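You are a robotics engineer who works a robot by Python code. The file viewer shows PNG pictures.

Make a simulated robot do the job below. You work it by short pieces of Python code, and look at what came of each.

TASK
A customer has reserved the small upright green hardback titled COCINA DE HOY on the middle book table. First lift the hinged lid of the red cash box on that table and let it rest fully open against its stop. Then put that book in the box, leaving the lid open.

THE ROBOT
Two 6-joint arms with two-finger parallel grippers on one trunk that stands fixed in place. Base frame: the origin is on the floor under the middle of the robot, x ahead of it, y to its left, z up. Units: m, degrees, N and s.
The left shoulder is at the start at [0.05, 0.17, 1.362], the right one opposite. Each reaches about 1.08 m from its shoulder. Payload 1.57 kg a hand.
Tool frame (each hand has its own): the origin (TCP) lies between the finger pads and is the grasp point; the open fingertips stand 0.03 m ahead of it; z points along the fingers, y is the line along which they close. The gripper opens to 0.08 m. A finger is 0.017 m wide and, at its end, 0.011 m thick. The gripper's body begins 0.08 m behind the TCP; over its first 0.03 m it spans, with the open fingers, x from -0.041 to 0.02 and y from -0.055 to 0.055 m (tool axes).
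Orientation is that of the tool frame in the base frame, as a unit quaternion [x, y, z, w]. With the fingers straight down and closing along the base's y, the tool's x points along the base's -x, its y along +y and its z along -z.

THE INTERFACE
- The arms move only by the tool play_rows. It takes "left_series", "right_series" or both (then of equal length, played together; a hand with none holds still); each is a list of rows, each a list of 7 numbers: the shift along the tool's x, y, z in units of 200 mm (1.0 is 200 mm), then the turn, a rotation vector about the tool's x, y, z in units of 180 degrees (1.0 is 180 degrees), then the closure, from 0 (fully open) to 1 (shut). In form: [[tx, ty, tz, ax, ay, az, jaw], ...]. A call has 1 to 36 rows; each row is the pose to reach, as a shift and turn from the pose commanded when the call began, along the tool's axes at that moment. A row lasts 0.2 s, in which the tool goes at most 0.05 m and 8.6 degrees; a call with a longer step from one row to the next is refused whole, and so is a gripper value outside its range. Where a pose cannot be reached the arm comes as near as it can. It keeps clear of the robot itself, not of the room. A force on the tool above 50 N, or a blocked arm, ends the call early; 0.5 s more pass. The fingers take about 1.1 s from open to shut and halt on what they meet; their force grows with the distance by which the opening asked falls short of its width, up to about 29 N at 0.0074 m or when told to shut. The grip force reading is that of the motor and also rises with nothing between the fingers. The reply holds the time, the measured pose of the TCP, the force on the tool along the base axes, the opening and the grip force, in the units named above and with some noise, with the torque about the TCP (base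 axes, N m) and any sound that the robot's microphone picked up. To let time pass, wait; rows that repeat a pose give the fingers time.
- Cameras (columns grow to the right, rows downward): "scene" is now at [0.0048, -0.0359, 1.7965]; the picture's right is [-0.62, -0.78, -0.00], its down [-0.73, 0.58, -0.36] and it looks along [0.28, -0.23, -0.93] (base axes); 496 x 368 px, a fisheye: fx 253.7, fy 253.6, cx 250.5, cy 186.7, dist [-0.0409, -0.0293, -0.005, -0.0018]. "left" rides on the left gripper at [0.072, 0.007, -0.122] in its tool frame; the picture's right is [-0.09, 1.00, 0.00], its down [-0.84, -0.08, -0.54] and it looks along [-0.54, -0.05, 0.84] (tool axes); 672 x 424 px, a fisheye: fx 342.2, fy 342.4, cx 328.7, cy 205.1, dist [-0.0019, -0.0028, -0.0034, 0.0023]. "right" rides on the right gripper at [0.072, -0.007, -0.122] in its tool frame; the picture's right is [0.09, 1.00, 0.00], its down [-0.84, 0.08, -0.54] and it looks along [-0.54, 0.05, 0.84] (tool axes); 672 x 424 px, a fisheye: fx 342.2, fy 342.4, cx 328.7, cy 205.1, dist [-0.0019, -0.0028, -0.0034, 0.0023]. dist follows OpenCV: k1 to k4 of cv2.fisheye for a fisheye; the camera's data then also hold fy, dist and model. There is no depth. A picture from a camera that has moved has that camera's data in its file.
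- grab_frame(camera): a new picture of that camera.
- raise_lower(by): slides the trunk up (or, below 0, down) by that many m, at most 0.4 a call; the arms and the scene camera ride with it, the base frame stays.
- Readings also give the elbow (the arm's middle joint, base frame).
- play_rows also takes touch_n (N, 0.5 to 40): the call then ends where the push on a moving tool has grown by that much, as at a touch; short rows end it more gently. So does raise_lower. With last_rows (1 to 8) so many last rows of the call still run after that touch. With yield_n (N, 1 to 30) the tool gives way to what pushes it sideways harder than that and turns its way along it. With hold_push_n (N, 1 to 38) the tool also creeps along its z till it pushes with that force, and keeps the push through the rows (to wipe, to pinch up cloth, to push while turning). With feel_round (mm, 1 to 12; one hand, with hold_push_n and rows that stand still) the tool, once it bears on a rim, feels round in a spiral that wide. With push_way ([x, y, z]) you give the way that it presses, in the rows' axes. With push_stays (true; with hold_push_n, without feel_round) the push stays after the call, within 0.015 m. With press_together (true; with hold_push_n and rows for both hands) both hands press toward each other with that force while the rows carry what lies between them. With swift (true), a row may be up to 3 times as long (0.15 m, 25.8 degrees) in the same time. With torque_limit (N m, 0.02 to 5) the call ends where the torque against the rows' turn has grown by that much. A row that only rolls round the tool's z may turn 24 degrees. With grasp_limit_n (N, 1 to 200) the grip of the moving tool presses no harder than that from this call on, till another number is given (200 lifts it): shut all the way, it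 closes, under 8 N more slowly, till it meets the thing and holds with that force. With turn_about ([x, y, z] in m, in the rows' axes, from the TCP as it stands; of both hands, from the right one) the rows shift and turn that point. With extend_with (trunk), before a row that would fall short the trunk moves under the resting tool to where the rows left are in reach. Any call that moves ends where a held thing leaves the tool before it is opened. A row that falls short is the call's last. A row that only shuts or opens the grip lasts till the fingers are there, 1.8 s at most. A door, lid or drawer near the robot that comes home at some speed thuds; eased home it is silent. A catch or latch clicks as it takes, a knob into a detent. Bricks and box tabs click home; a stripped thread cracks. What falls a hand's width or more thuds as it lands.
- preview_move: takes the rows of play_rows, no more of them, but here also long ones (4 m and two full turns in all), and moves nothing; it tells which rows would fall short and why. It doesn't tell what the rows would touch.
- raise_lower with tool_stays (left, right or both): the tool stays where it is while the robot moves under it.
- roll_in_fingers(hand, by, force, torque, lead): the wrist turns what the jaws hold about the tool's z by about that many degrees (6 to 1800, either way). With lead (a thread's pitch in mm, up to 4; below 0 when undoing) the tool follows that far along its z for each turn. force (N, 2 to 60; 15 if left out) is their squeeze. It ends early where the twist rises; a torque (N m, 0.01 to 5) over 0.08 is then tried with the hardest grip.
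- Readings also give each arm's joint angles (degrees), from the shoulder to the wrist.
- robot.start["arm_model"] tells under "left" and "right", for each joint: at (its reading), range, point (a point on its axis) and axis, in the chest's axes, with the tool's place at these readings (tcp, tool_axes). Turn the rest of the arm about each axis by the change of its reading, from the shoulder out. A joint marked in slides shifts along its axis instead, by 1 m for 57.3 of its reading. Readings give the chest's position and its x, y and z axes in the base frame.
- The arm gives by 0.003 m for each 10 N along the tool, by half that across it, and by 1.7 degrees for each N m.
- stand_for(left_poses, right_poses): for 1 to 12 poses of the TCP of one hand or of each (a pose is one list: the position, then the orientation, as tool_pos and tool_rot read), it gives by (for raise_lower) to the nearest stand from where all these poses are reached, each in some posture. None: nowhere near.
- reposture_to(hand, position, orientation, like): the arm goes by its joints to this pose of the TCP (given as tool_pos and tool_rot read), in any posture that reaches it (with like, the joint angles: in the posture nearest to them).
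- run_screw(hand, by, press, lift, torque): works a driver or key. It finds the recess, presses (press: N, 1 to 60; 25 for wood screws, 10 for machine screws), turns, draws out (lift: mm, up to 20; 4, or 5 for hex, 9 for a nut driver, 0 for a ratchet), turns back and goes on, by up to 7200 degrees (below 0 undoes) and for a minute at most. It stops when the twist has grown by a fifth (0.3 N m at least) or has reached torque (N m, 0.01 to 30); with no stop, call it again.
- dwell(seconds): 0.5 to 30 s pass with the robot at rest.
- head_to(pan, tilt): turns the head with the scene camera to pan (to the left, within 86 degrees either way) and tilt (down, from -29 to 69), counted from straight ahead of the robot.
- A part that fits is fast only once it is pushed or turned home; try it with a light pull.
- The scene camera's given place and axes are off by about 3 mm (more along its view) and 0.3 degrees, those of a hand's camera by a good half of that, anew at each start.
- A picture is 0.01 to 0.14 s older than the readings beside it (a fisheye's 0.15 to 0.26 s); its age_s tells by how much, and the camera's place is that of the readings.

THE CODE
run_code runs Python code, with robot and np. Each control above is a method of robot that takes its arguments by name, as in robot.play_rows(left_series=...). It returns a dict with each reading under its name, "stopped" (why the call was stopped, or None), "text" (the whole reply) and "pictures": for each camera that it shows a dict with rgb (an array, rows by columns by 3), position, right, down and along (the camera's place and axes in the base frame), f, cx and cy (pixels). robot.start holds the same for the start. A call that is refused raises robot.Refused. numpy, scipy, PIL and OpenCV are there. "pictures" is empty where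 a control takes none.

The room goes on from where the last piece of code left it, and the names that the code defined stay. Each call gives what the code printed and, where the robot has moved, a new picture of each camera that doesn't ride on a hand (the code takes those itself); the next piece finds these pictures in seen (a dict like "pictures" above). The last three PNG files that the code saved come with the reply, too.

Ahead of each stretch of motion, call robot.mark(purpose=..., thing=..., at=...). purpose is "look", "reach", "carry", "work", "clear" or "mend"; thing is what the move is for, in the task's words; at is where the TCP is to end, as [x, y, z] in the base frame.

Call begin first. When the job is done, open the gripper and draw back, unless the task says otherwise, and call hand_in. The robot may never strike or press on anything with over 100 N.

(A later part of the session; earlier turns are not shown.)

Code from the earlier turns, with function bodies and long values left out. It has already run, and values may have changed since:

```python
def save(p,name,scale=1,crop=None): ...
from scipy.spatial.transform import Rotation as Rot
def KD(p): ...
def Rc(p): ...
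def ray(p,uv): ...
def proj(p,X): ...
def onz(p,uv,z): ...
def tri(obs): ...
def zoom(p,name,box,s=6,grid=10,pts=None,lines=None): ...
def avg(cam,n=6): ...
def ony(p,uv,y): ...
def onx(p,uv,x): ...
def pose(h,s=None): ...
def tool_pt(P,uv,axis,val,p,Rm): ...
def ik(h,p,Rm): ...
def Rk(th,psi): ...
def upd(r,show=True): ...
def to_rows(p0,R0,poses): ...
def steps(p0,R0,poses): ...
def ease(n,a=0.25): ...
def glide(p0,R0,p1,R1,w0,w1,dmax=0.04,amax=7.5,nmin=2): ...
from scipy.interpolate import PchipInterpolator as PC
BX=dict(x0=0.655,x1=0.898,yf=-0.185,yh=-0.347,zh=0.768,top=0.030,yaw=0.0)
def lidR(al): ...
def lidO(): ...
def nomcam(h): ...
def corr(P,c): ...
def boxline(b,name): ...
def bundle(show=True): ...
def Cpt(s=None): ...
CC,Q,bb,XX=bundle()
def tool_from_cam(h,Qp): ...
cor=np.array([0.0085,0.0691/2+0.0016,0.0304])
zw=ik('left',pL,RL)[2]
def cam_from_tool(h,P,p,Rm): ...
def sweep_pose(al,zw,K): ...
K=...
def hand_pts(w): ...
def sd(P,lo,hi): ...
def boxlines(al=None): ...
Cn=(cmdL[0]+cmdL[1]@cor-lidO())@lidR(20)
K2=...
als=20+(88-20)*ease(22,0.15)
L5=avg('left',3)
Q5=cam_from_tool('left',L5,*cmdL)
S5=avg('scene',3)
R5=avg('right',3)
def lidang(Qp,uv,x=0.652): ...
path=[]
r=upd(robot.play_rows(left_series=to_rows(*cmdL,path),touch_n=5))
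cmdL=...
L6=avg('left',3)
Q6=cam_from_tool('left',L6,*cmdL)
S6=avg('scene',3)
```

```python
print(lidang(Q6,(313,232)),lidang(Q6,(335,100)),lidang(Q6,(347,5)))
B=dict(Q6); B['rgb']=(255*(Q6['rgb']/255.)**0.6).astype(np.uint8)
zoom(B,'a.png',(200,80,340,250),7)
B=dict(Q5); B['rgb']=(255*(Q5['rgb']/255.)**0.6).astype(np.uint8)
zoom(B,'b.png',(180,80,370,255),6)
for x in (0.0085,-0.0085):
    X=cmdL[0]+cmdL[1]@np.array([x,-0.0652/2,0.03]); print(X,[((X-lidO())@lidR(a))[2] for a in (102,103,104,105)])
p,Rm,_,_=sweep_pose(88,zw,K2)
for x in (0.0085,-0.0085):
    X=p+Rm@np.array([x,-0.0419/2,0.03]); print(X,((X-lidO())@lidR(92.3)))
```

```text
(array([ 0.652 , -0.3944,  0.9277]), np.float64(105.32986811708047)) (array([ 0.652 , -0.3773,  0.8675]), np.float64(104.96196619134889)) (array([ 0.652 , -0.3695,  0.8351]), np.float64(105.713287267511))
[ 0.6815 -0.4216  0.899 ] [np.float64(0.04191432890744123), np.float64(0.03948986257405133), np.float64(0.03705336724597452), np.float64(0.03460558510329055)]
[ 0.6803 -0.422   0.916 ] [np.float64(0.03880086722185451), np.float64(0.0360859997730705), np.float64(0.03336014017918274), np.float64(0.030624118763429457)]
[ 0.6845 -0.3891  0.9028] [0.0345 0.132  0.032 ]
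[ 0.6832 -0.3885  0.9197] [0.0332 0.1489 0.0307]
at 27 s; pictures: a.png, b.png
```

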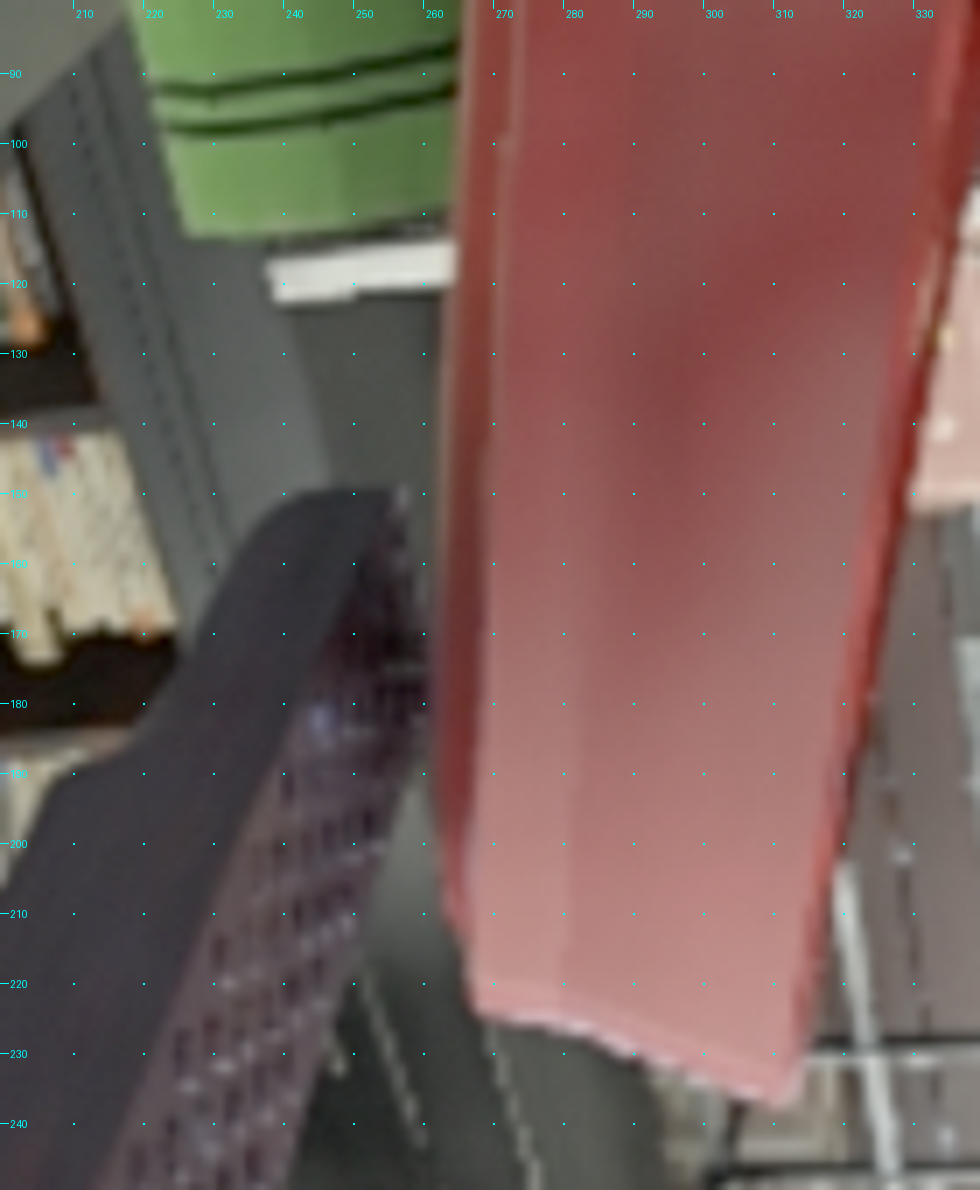

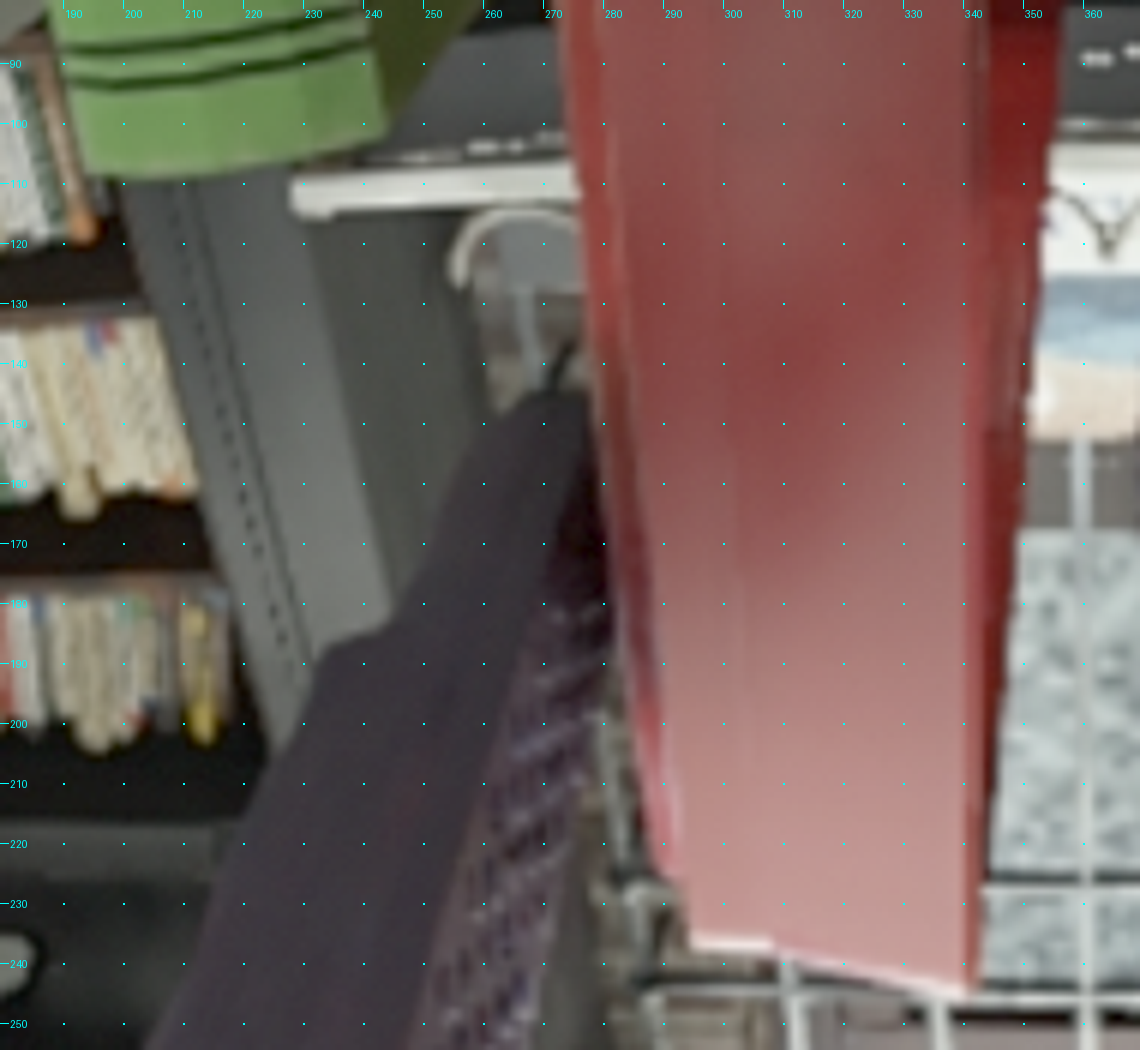

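```python
print('book top +y',onx(Q5,(244,102),0.714),' -y',onx(Q5,(195,108),0.710),onx(Q6,(226,113),0.710))
w=0.077
r=upd(robot.play_rows(left_series=to_rows(*cmdL,[(*cmdL,0.0715),(*cmdL,w)])),False); print(r['stopped'],r['left_grip_width'],r['left_ft_force'],r['t'],[k for k in r if 'sound' in k])
L7=avg('left',3); Q7=cam_from_tool('left',L7,*cmdL)
B=dict(Q7); B['rgb']=(255*(Q7['rgb']/255.)**0.6).astype(np.uint8)
zoom(B,'a.png',(200,80,340,250),7); zoom(B,'b.png',(0,0,672,424),2,grid=20)
```

```text
book top +y [ 0.714  -0.4149  0.8889]  -y [ 0.71   -0.4441  0.8882] [ 0.71   -0.4465  0.8882]
None 0.0771 [0.4, -0.2, 0.2] 27.7 []
at 28 s; pictures: scene, a.png, b.png
```

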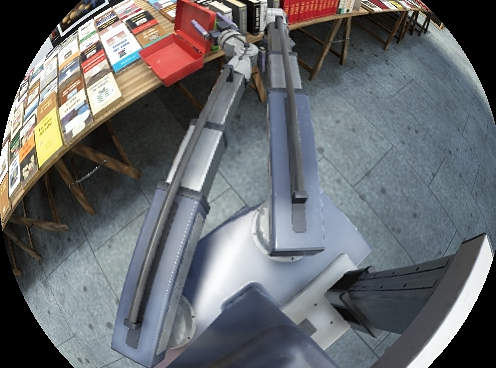

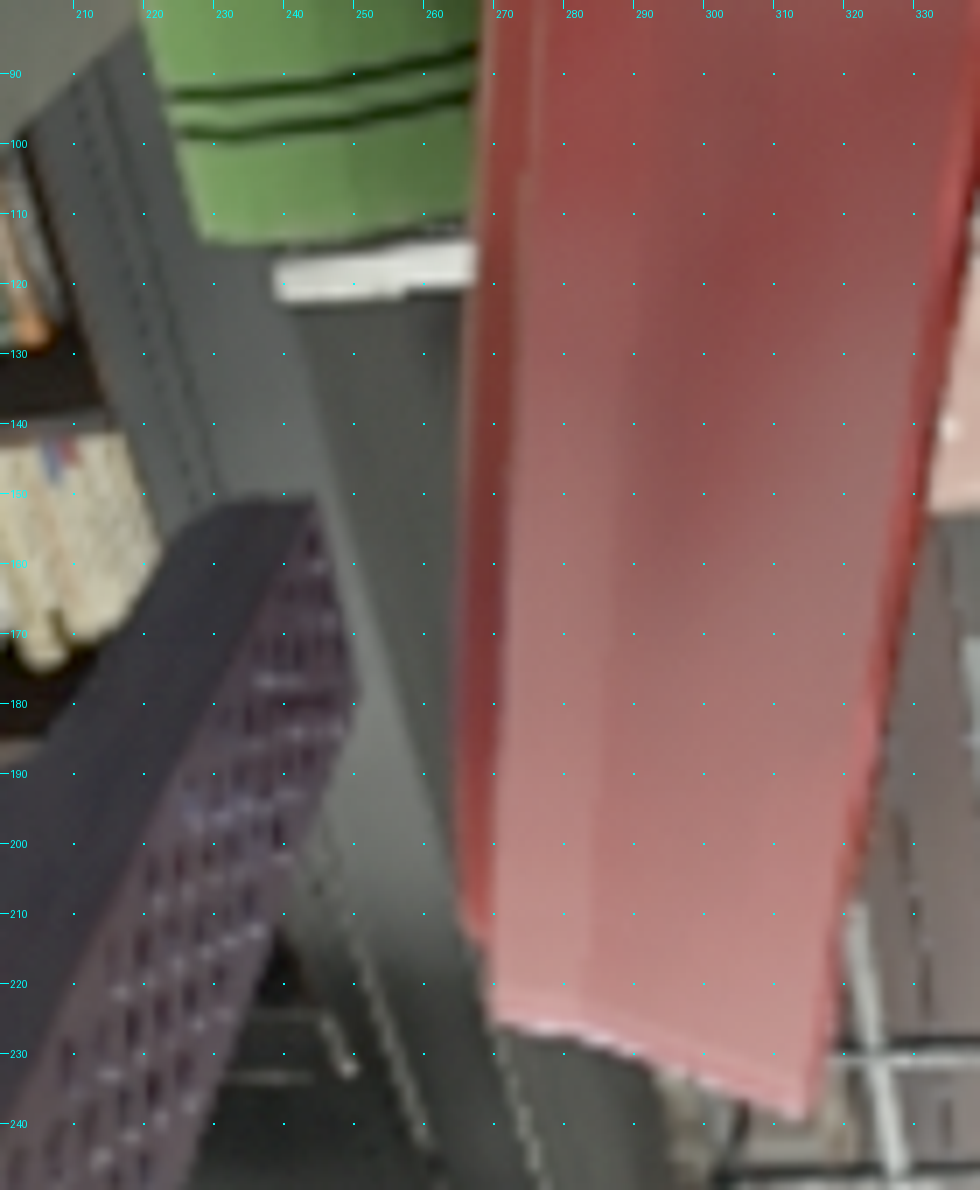

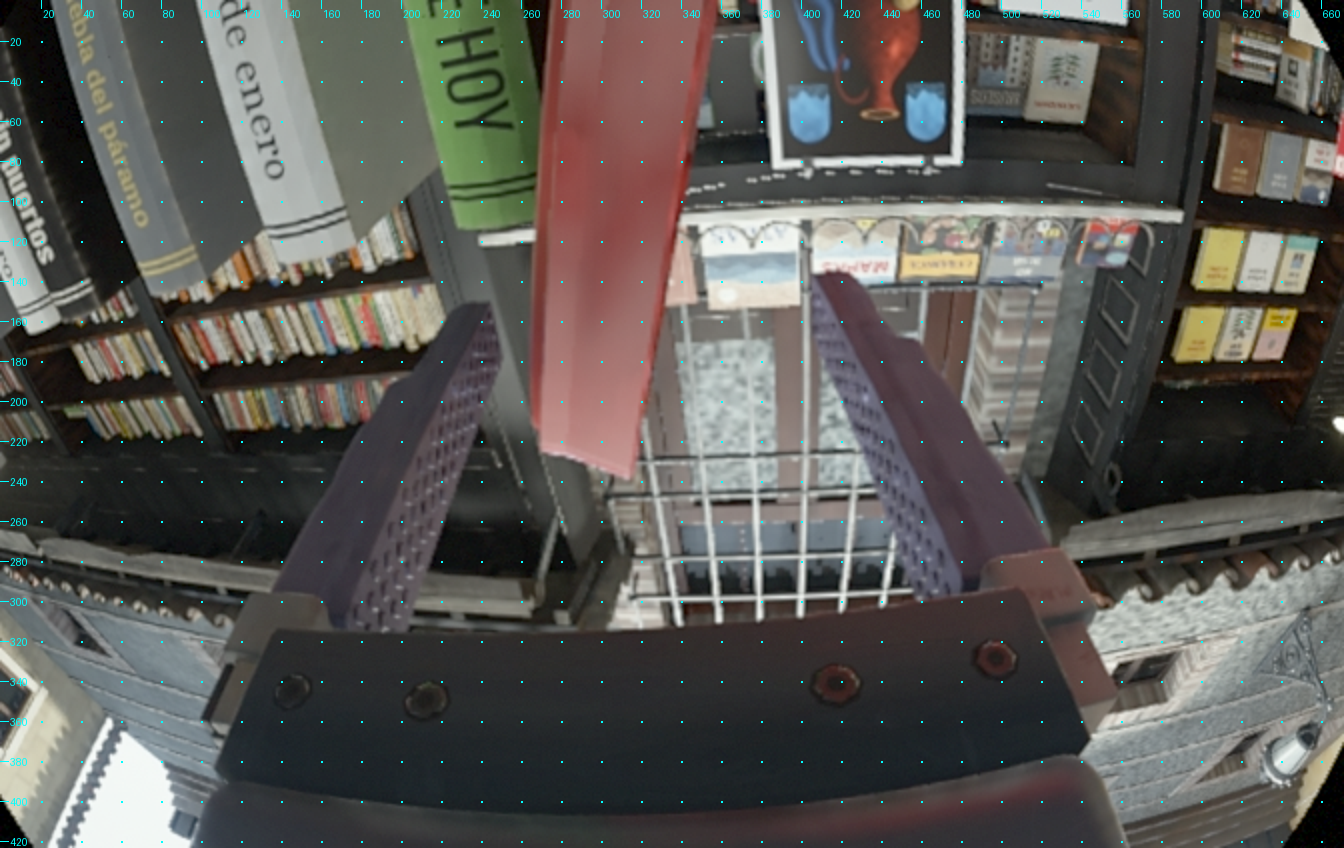

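```python
zoom(Q5,'a.png',(20,0,290,150),5)
# book geometry from several views
print('spine top -y',tri([(Q5,(195,108.5)),(Q6,(226,113.3)),(Q['S1'],(217.5,33))]))
print('spine top +y',tri([(Q5,(244,102)),(Q['L2'],(7,36)),(Q['S1'],(209.5,36))]))
def Rbook(yaw,pitch=0):
    return Rot.from_euler('z',yaw,degrees=True).as_matrix()@Rot.from_euler('y',90+pitch,degrees=True).as_matrix()
Rg=Rbook(-3); pg=np.array([0.712,-0.4315,zw])
ppre=pg-0.112*Rg[:,2]
def spline_path(keys,n,a=0.25):
    # keys: list of (u,p,R,w); wrist height is kept
    u=[k[0] for k in keys]; Wp=np.array([k[1]-0.22*k[2][:,2] for k in keys]); Wp[:,2]=Wp[0,2]
    R0=keys[0][2]; rv=np.array([Rot.from_matrix(R0.T@k[2]).as_rotvec() for k in keys]); ws=[k[3] for k in keys]
    out=[]
    for s in ease(n,a):
        t=u[0]+s*(u[-1]-u[0]); Rm=R0@Rot.from_rotvec(PC(u,rv)(t)).as_matrix(); out.append((PC(u,Wp)(t)+0.22*Rm[:,2],Rm,float(PC(u,ws)(t))))
    return out
pathL=spline_path([(0,*cmdL,0.077),(0.5,cmdL[0]+[-0.05,0.004,0],cmdL[1],0.077),(1,ppre,Rg,0.043)],10)
pR,RR=pose('right')
def swing(p,Rm,deg,n):
    out=[]
    for s in ease(n):
        M=Rot.from_euler('z',deg*s,degrees=True).as_matrix(); c=np.array([0.0495,-0.17,0]); out.append((c+M@(p-c),M@Rm,0.08))
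    return out
for q in pathL: print(q[0],ik('left',*q[:2]),round(q[2],3))
for deg in (-12,-16,-20,-24):
    pathR=swing(pR,RR,deg,10)
    print(deg,robot.preview_move(left_series=to_rows(*cmdL,pathL),right_series=to_rows(pR,RR,pathR))['text'])
```

```text
spine top -y (array([ 0.7094, -0.4462,  0.8884]), [array([-3.5,  0.6]), array([0.2, 0.4]), array([-0.5,  0.1])])
spine top +y (array([ 0.7122, -0.4145,  0.8884]), [array([-0.5,  0.1]), array([-0.1, -0.7]), array([-0.2, -0.1])])
[ 0.6487 -0.3853  0.9064] [-54.4547   0.6537   0.8911  95.3385  48.4463 -91.6952] 0.077
[ 0.6371 -0.3839  0.9064] [-55.2176   0.6459   0.8911  95.2768  49.2059 -91.6015] 0.077
[ 0.6223 -0.3827  0.9064] [-56.2577   0.6365   0.8911  95.1963  50.2416 -91.4771] 0.077
[ 0.6106 -0.3823  0.9064] [-57.1178   0.6297   0.8911  95.1329  51.0983 -91.377 ] 0.077
[ 0.6046 -0.3822  0.9064] [-57.579    0.6264   0.8911  95.1     51.5576 -91.3243] 0.077
[ 0.6023 -0.386   0.9051] [-58.0018   0.6292   0.8911  94.6079  52.2437 -91.1473] 0.074
[ 0.6009 -0.3959  0.9016] [-58.75     0.6391   0.8911  93.3732  53.6892 -90.7682] 0.066
[ 0.6002 -0.4095  0.8968] [-59.6233   0.6533   0.8911  91.7823  55.5087 -90.3594] 0.055
[ 0.6001 -0.4202  0.893 ] [-60.2453   0.6649   0.8911  90.5846  56.8738 -90.1067] 0.047
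[ 0.6002 -0.4256  0.8911] [-60.5392   0.6709   0.8911  90.      57.5392 -90.    ] 0.043
-12 every row is in reach
-16 every row is in reach
-20 every row is in reach
-24 every row is in reach
at 28 s; pictures: scene, a.png
```

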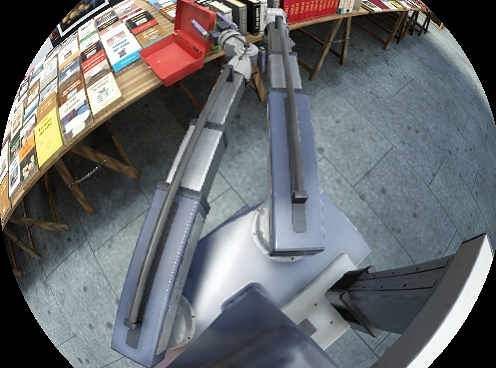

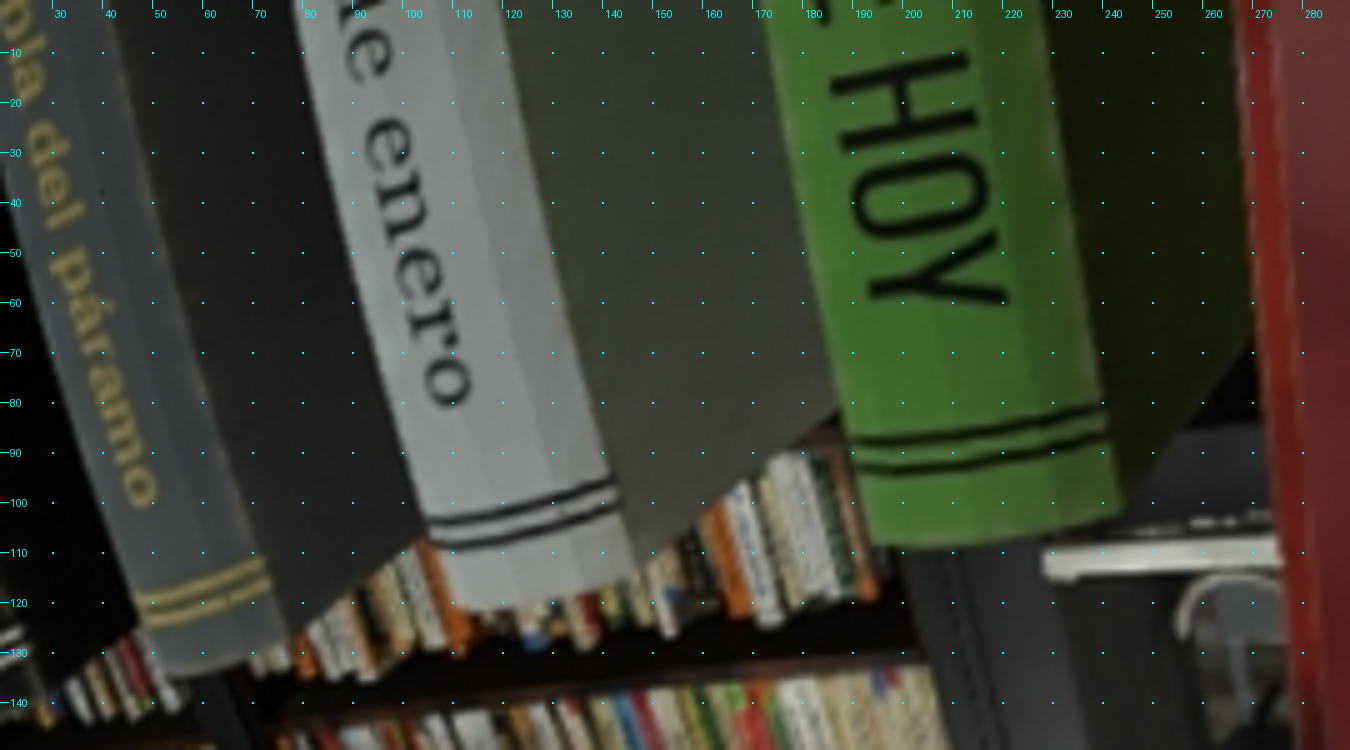

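```python
Rg=Rbook(-3.2); pg=np.array([0.712,-0.4308,zw]); ppre=pg-0.112*Rg[:,2]
pathL=spline_path([(0,*cmdL,0.077),(0.5,cmdL[0]+[-0.05,-0.002,0],cmdL[1],0.077),(1,ppre,Rg,0.043)],10)
pathR=swing(pR,RR,-16,8); pathR+=pathR[-1:]*2
robot.mark(purpose='reach',thing='green hardback COCINA DE HOY',at=[0.712,-0.431,0.783])
r=upd(robot.play_rows(left_series=to_rows(*cmdL,pathL),right_series=to_rows(pR,RR,pathR)))
print(r['stopped'],pathL[-1][0])
if r['stopped'] is None and np.linalg.norm(np.array(r['left_tool_pos'])-pathL[-1][0])<0.006:
    cmdL=pathL[-1][:2]
    L8=avg('left',3); Q8=cam_from_tool('left',L8,*cmdL)
    dz=0.782-zw
    r=upd(robot.raise_lower(by=float(dz))); zw+=dz; cmdL=(cmdL[0]+[0,0,dz],cmdL[1]); print(cmdL[0])
    L9=avg('left',4); Q9=cam_from_tool('left',L9,*cmdL)
    def bright(P,g=0.65):
        B=dict(P); B['rgb']=(255*(P['rgb']/255.)**g).astype(np.uint8); return B
    zoom(bright(Q8),'a.png',(0,0,672,424),2,grid=20); zoom(bright(Q9),'b.png',(0,0,672,424),2,grid=20)
```

```text
t: 30.4
left_tool_pos: [0.6001, -0.4264, 0.8939]
left_tool_rot: [0.017, 0.706, -0.017, 0.708]
left_ft_force: [0.5, 0.1, 0.9]
left_ft_torque: [0.02, 0.0, -0.02]
left_grip_width: 0.0427
left_grip_force: 0.1
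left_joint angles: [-60.5, 0.0, 7.4, 8.2, -90.2, -57.6, 90.2]
left_elbow: [0.3309, -0.3287, 0.8936]
right_tool_pos: [0.432, -0.7157, 0.6739]
right_tool_rot: [0.14, 0.99, 0.001, 0.0]
right_ft_force: [0.4, -0.5, 0.2]
right_ft_torque: [0.0, 0.03, 0.04]
right_grip_width: 0.0798
right_grip_force: 0.0
right_joint angles: [55.0, 0.0, 7.0, 8.2, 0.0, -90.0, -39.0]
right_elbow: [0.3757, -0.6318, 0.8965]
left joints allow a turn about the tool's z of: [260.0, -80.0]
right joints allow a turn about the tool's z of: [210.0, -130.0]
trunk travel left (down, up): [-0.399, 0.571]
chest position: [0.0004, -0.002, 0.8929]
chest axes: [[1.0, -0.0001, 0.0], [0.0001, 1.0, 0.0016], [0.0, -0.0016, 1.0]]
head pan, tilt: [-38.6, 68.8]
None [ 0.6002 -0.4245  0.8911]
t: 32.2
left_tool_pos: [0.5998, -0.4265, 0.784]
left_tool_rot: [0.019, 0.706, -0.019, 0.708]
left_ft_force: [-0.5, 0.4, 0.3]
left_ft_torque: [-0.01, 0.0, -0.01]
left_grip_width: 0.0427
left_grip_force: 0.1
left_joint angles: [-60.4, 0.0, 7.3, 8.2, -90.1, -57.3, 90.2]
left_elbow: [0.3331, -0.3264, 0.7856]
right_tool_pos: [0.4305, -0.7145, 0.5625]
right_tool_rot: [0.14, 0.99, 0.001, 0.0]
right_ft_force: [0.5, 0.0, -0.2]
right_ft_torque: [-0.02, 0.02, 0.01]
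right_grip_width: 0.0798
right_grip_force: 0.1
right_joint angles: [55.0, 0.0, 7.0, 8.2, 0.0, -90.0, -39.0]
right_elbow: [0.3735, -0.631, 0.7844]
trunk travel left (down, up): [-0.29, 0.68]
chest position: [-0.0001, -0.0014, 0.7846]
chest axes: [[1.0, 0.0, 0.0], [0.0, 1.0, 0.0015], [0.0, -0.0015, 1.0]]
head pan, tilt: [-38.6, 68.8]
[ 0.6002 -0.4245  0.782 ]
at 32 s; pictures: scene, a.png, b.png
```

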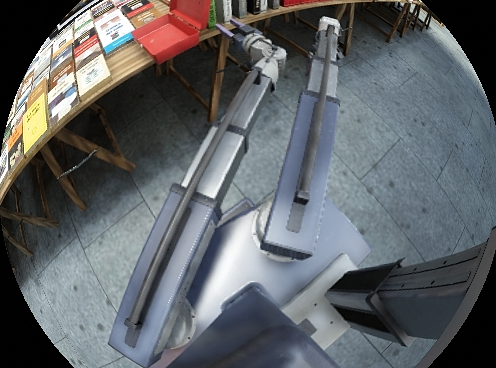

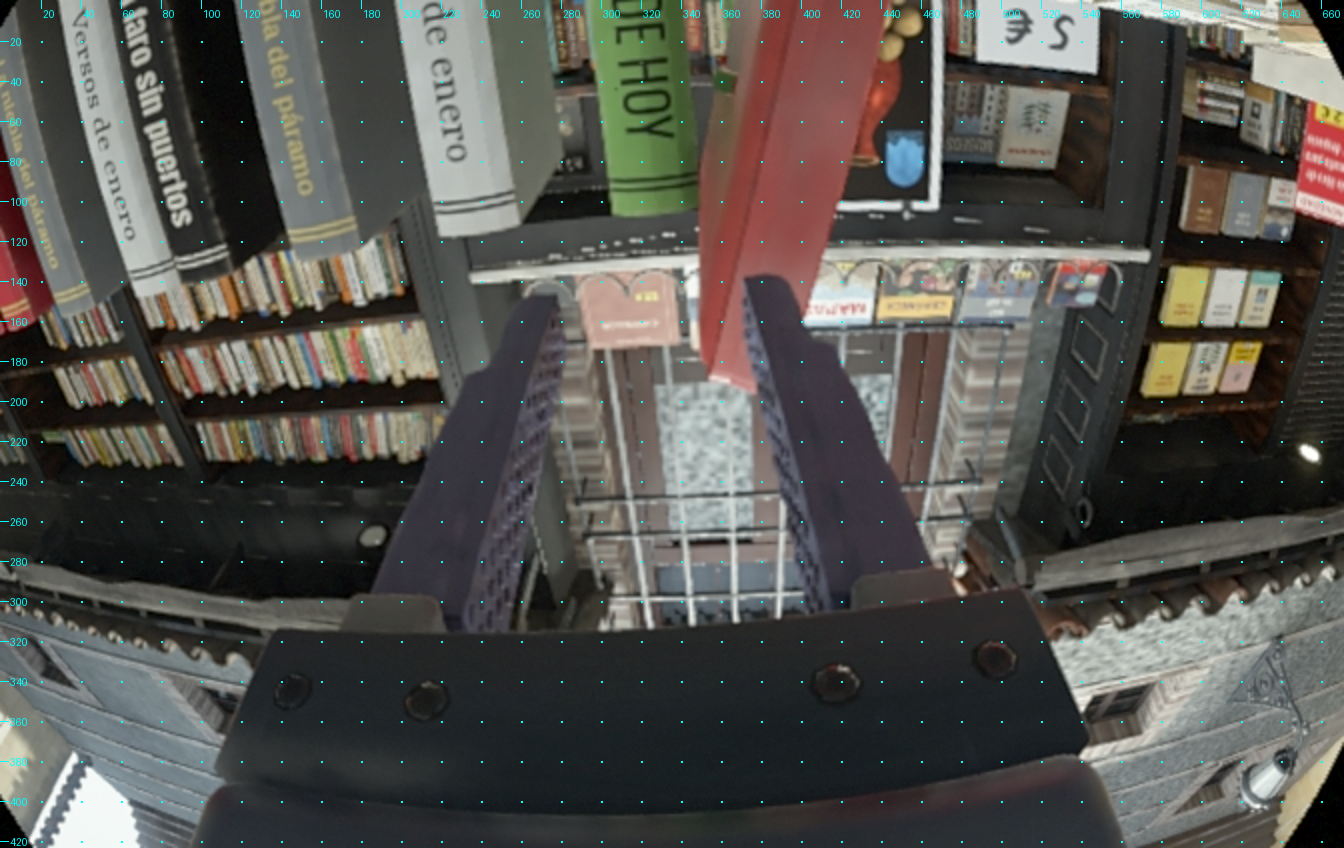

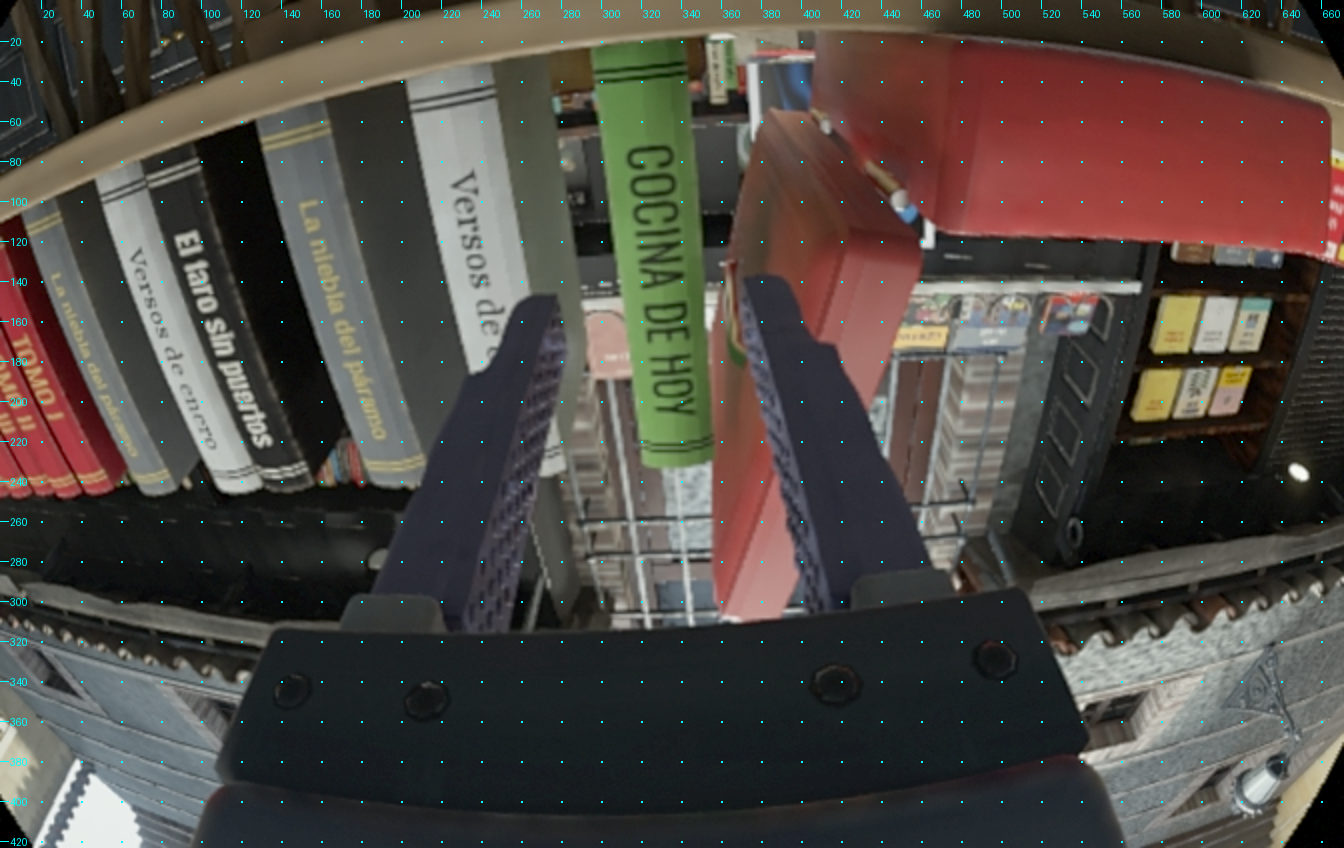

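```python
for uv in [(295.5,25),(303.5,100),(312,170),(320,231)]: print('book -y',onx(Q9,uv,0.711))
for uv in [(341,20),(348,100),(353.5,170),(356,228)]: print('book +y',onx(Q9,uv,0.712))
print('top',tri([(Q8,(325,107.5)),(Q9,(338,233))]), tri([(Q8,(305,106)),(Q9,(320,231.5))]))
print('grey',onx(Q9,(256,100),0.709))
print('lid far corner',onx(Q9,(385,54),0.893),onx(Q9,(369,100),0.885))
print('lid near',onx(Q9,(424,114),0.655),onx(Q9,(409,165),0.655),onx(Q9,(459,122),0.655))
print('box near',onx(Q9,(470,114),0.654),onx(Q9,(663,128),0.654),onx(Q9,(470,18),0.656),onx(Q9,(664,54),0.656))
print('box far back',onx(Q9,(405,53),0.894))
zoom(bright(Q9),'a.png',(280,0,500,240),5,grid=10,lines=boxlines(105))
```

```text
book -y [ 0.711  -0.4447  0.7202]
book -y [ 0.711  -0.4457  0.7734]
book -y [ 0.711  -0.4463  0.8291]
book -y [ 0.711  -0.4467  0.8879]
book +y [ 0.712  -0.4148  0.7199]
book +y [ 0.712  -0.4148  0.7763]
book +y [ 0.712  -0.4146  0.8318]
book +y [ 0.712  -0.4157  0.8872]
top (array([ 0.7079, -0.4311,  0.8885]), [array([-0.1,  0. ]), array([ 0., -0.])]) (array([ 0.7083, -0.4456,  0.8863]), [array([-1.1,  0.1]), array([ 0.8, -0.1])])
grey [ 0.709  -0.4792  0.769 ]
lid far corner [ 0.893  -0.3701  0.7712] [ 0.885  -0.393   0.8262]
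lid near [ 0.655  -0.373   0.7703] [ 0.655  -0.3811  0.801 ] [ 0.655  -0.3526  0.7754]
box near [ 0.654  -0.3467  0.7703] [ 0.654  -0.1793  0.7734] [ 0.656  -0.3475  0.7176] [ 0.656  -0.1926  0.7194]
box far back [ 0.894  -0.3459  0.7709]
at 32 s; pictures: a.png
```

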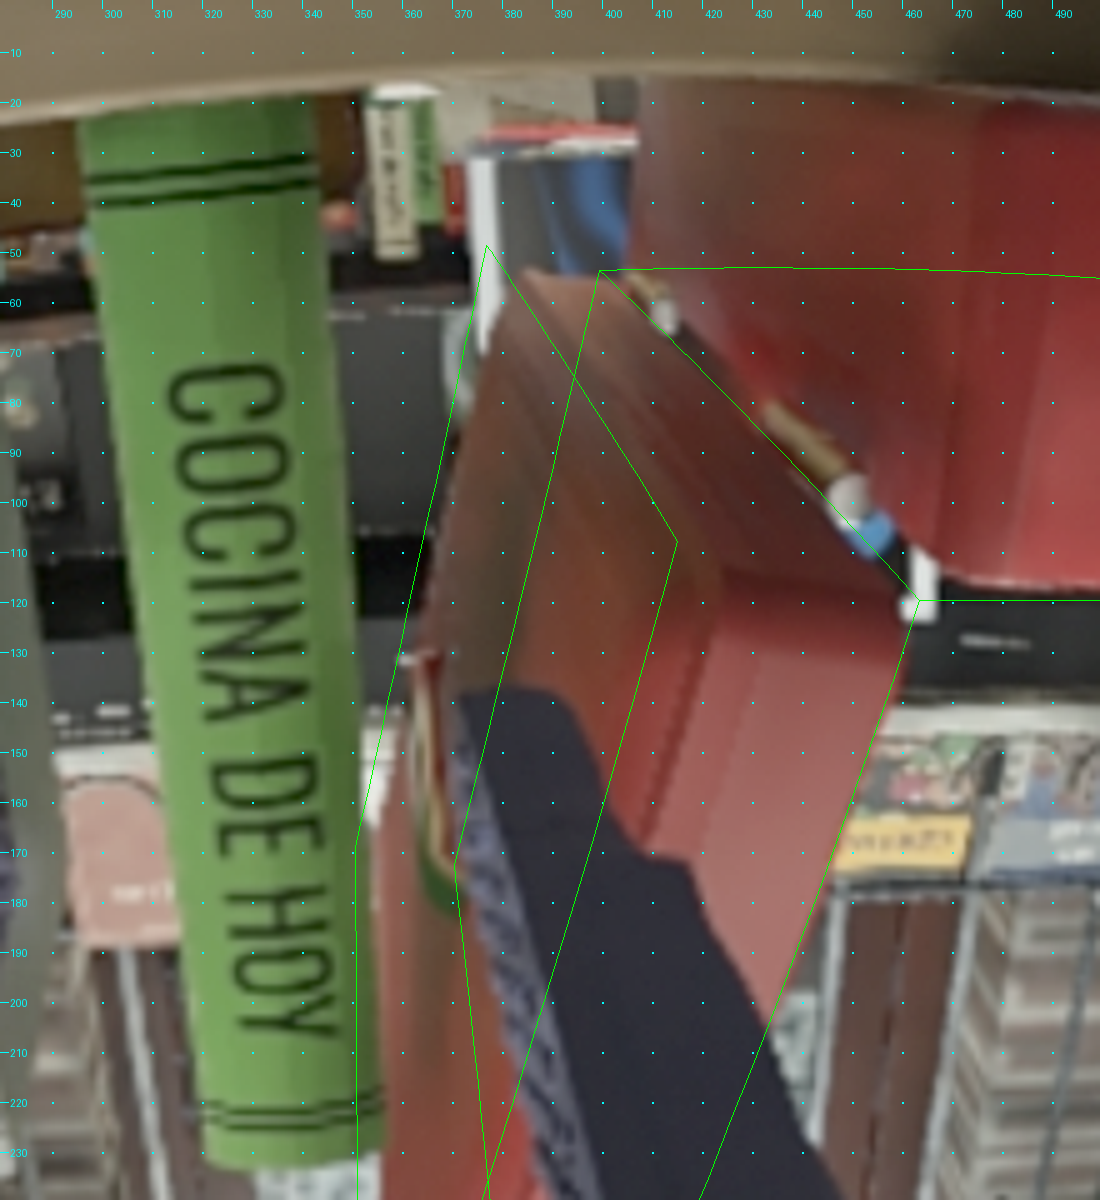

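```python
pg=np.array([0.712,-0.4305,zw])
path=spline_path([(0,*cmdL,0.043),(1,pg,Rg,0.043)],9)
robot.mark(purpose='reach',thing='green hardback COCINA DE HOY',at=[float(v) for v in pg])
rows=to_rows(*cmdL,path); rows.append(rows[-1][:6]+[1.0])
r=upd(robot.play_rows(left_series=rows)); print(r['stopped'])
cmdL=path[-1][:2]
L10=avg('left',3); Q10=cam_from_tool('left',L10,*cmdL); zoom(bright(Q10),'a.png',(0,0,672,424),2,grid=20)
```

```text
t: 35.3
left_tool_pos: [0.7112, -0.4334, 0.7841]
left_tool_rot: [0.02, 0.706, -0.017, 0.707]
left_ft_force: [-0.7, 2.2, -0.8]
left_ft_torque: [0.01, 0.07, 0.09]
left_grip_width: 0.0308
left_grip_force: 28.7
left_joint angles: [-53.2, 0.0, 9.2, 10.0, -90.1, -50.2, 89.9]
left_elbow: [0.4346, -0.3395, 0.7855]
right_tool_pos: [0.4306, -0.7145, 0.5624]
right_tool_rot: [0.14, 0.99, 0.001, 0.0]
right_ft_force: [-0.1, 0.7, -0.3]
right_ft_torque: [0.01, 0.01, -0.01]
right_grip_width: 0.0798
right_grip_force: 0.1
right_joint angles: [55.0, 0.0, 7.0, 8.2, 0.0, -90.0, -39.0]
right_elbow: [0.3735, -0.631, 0.7844]
left joints allow a turn about the tool's z of: [260.0, -80.0]
trunk travel left (down, up): [-0.29, 0.68]
chest position: [0.0, -0.0013, 0.7845]
chest axes: [[1.0, 0.0001, -0.0001], [-0.0001, 1.0, 0.0015], [0.0001, -0.0015, 1.0]]
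head pan, tilt: [-38.6, 68.8]
None
at 35 s; pictures: scene, a.png
```

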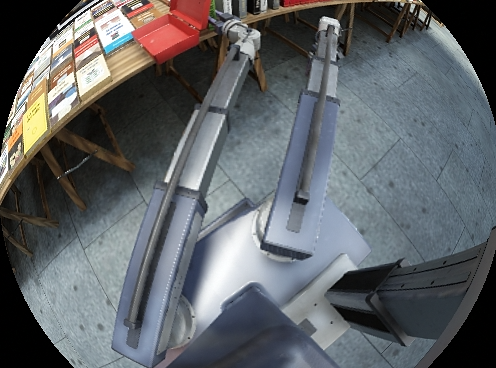

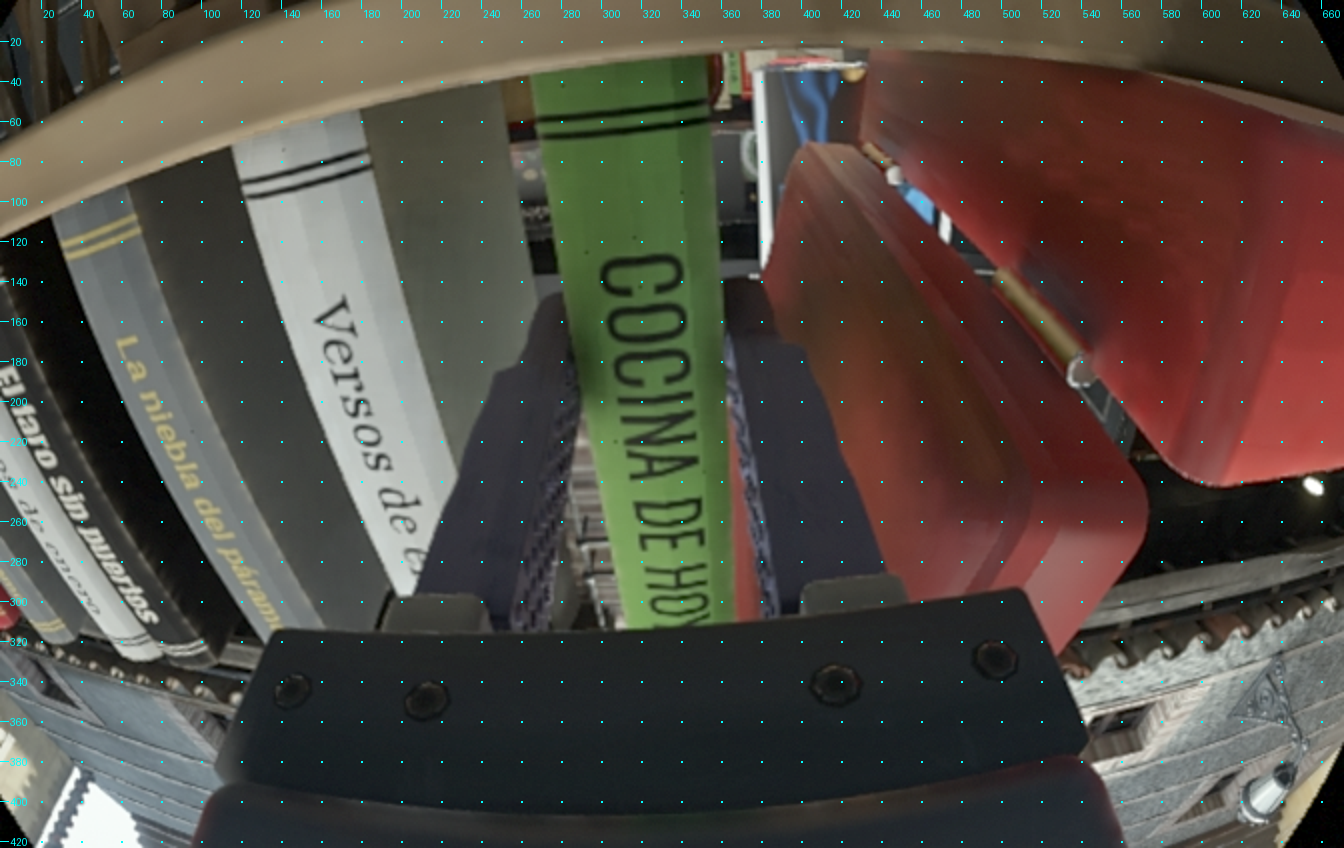

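```python
def from_wrist(wx,wy,Rm): return np.array([wx,wy,zw])+0.22*Rm[:,2]
def tcp_xy(x,y,Rm): return np.array([x,y,zw+0.22*Rm[2,2]])
Ra=Rbook(-3.2,-1.6); Rb=Rbook(-1,-2.5)
path=spline_path([(0,*cmdL,0),(0.17,tcp_xy(0.709,-0.4325,Ra),Ra,0),(1,tcp_xy(0.600,-0.4445,Rb),Rb,0)],11)
for q in path: print(q[0],q[0]+0.123*q[1][:,2])
robot.mark(purpose='carry',thing='green hardback COCINA DE HOY',at=[0.76,-0.23,0.81])
print(robot.preview_move(left_series=to_rows(*cmdL,path))['text'])
r=upd(robot.play_rows(left_series=to_rows(*cmdL,path))); print(r['stopped'])
cmdL=path[-1][:2]
L11=avg('left',3); Q11=cam_from_tool('left',L11,*cmdL); zoom(bright(Q11),'a.png',(0,0,672,424),2,grid=20)
```

```text
[ 0.7118 -0.4308  0.7836] [ 0.8346 -0.4377  0.7844]
[ 0.7106 -0.4316  0.7866] [ 0.8334 -0.4385  0.7892]
[ 0.7077 -0.4331  0.7885] [ 0.8304 -0.44    0.7921]
[ 0.7015 -0.4348  0.7894] [ 0.8243 -0.4414  0.7935]
[ 0.6918 -0.4363  0.7901] [ 0.8146 -0.4426  0.7947]
[ 0.6788 -0.4379  0.7907] [ 0.8015 -0.4437  0.7956]
[ 0.6625 -0.4395  0.7911] [ 0.7853 -0.4445  0.7962]
[ 0.6431 -0.4412  0.7914] [ 0.7659 -0.4453  0.7967]
[ 0.6228 -0.4428  0.7915] [ 0.7456 -0.446   0.7969]
[ 0.6078 -0.4439  0.7916] [ 0.7307 -0.4464  0.797 ]
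[ 0.6    -0.4445  0.7916] [ 0.7229 -0.4466  0.797 ]
every row is in reach
t: 38.0
left_tool_pos: [0.6009, -0.446, 0.7923]
left_tool_rot: [0.008, 0.692, -0.005, 0.721]
left_ft_force: [0.0, 0.4, -5.1]
left_ft_torque: [-0.03, 0.22, 0.01]
left_grip_width: 0.0308
left_grip_force: 28.8
left_joint angles: [-61.5, 0.0, 8.1, 8.8, -92.7, -60.6, 91.2]
left_elbow: [0.3353, -0.354, 0.7839]
right_tool_pos: [0.4307, -0.7145, 0.5621]
right_tool_rot: [0.14, 0.99, 0.001, 0.0]
right_ft_force: [-0.1, -0.8, -0.9]
right_ft_torque: [-0.04, 0.0, 0.03]
right_grip_width: 0.0798
right_grip_force: 0.1
right_joint angles: [55.0, 0.0, 7.0, 8.2, 0.0, -90.0, -39.0]
right_elbow: [0.3757, -0.6296, 0.7842]
left joints allow a turn about the tool's z of: [260.0, -80.0]
trunk travel left (down, up): [-0.29, 0.68]
chest position: [0.0001, -0.0016, 0.7845]
chest axes: [[1.0, 0.0, -0.0003], [0.0, 1.0, 0.0018], [0.0003, -0.0018, 1.0]]
head pan, tilt: [-38.6, 68.8]
None
at 38 s; pictures: scene, a.png
```

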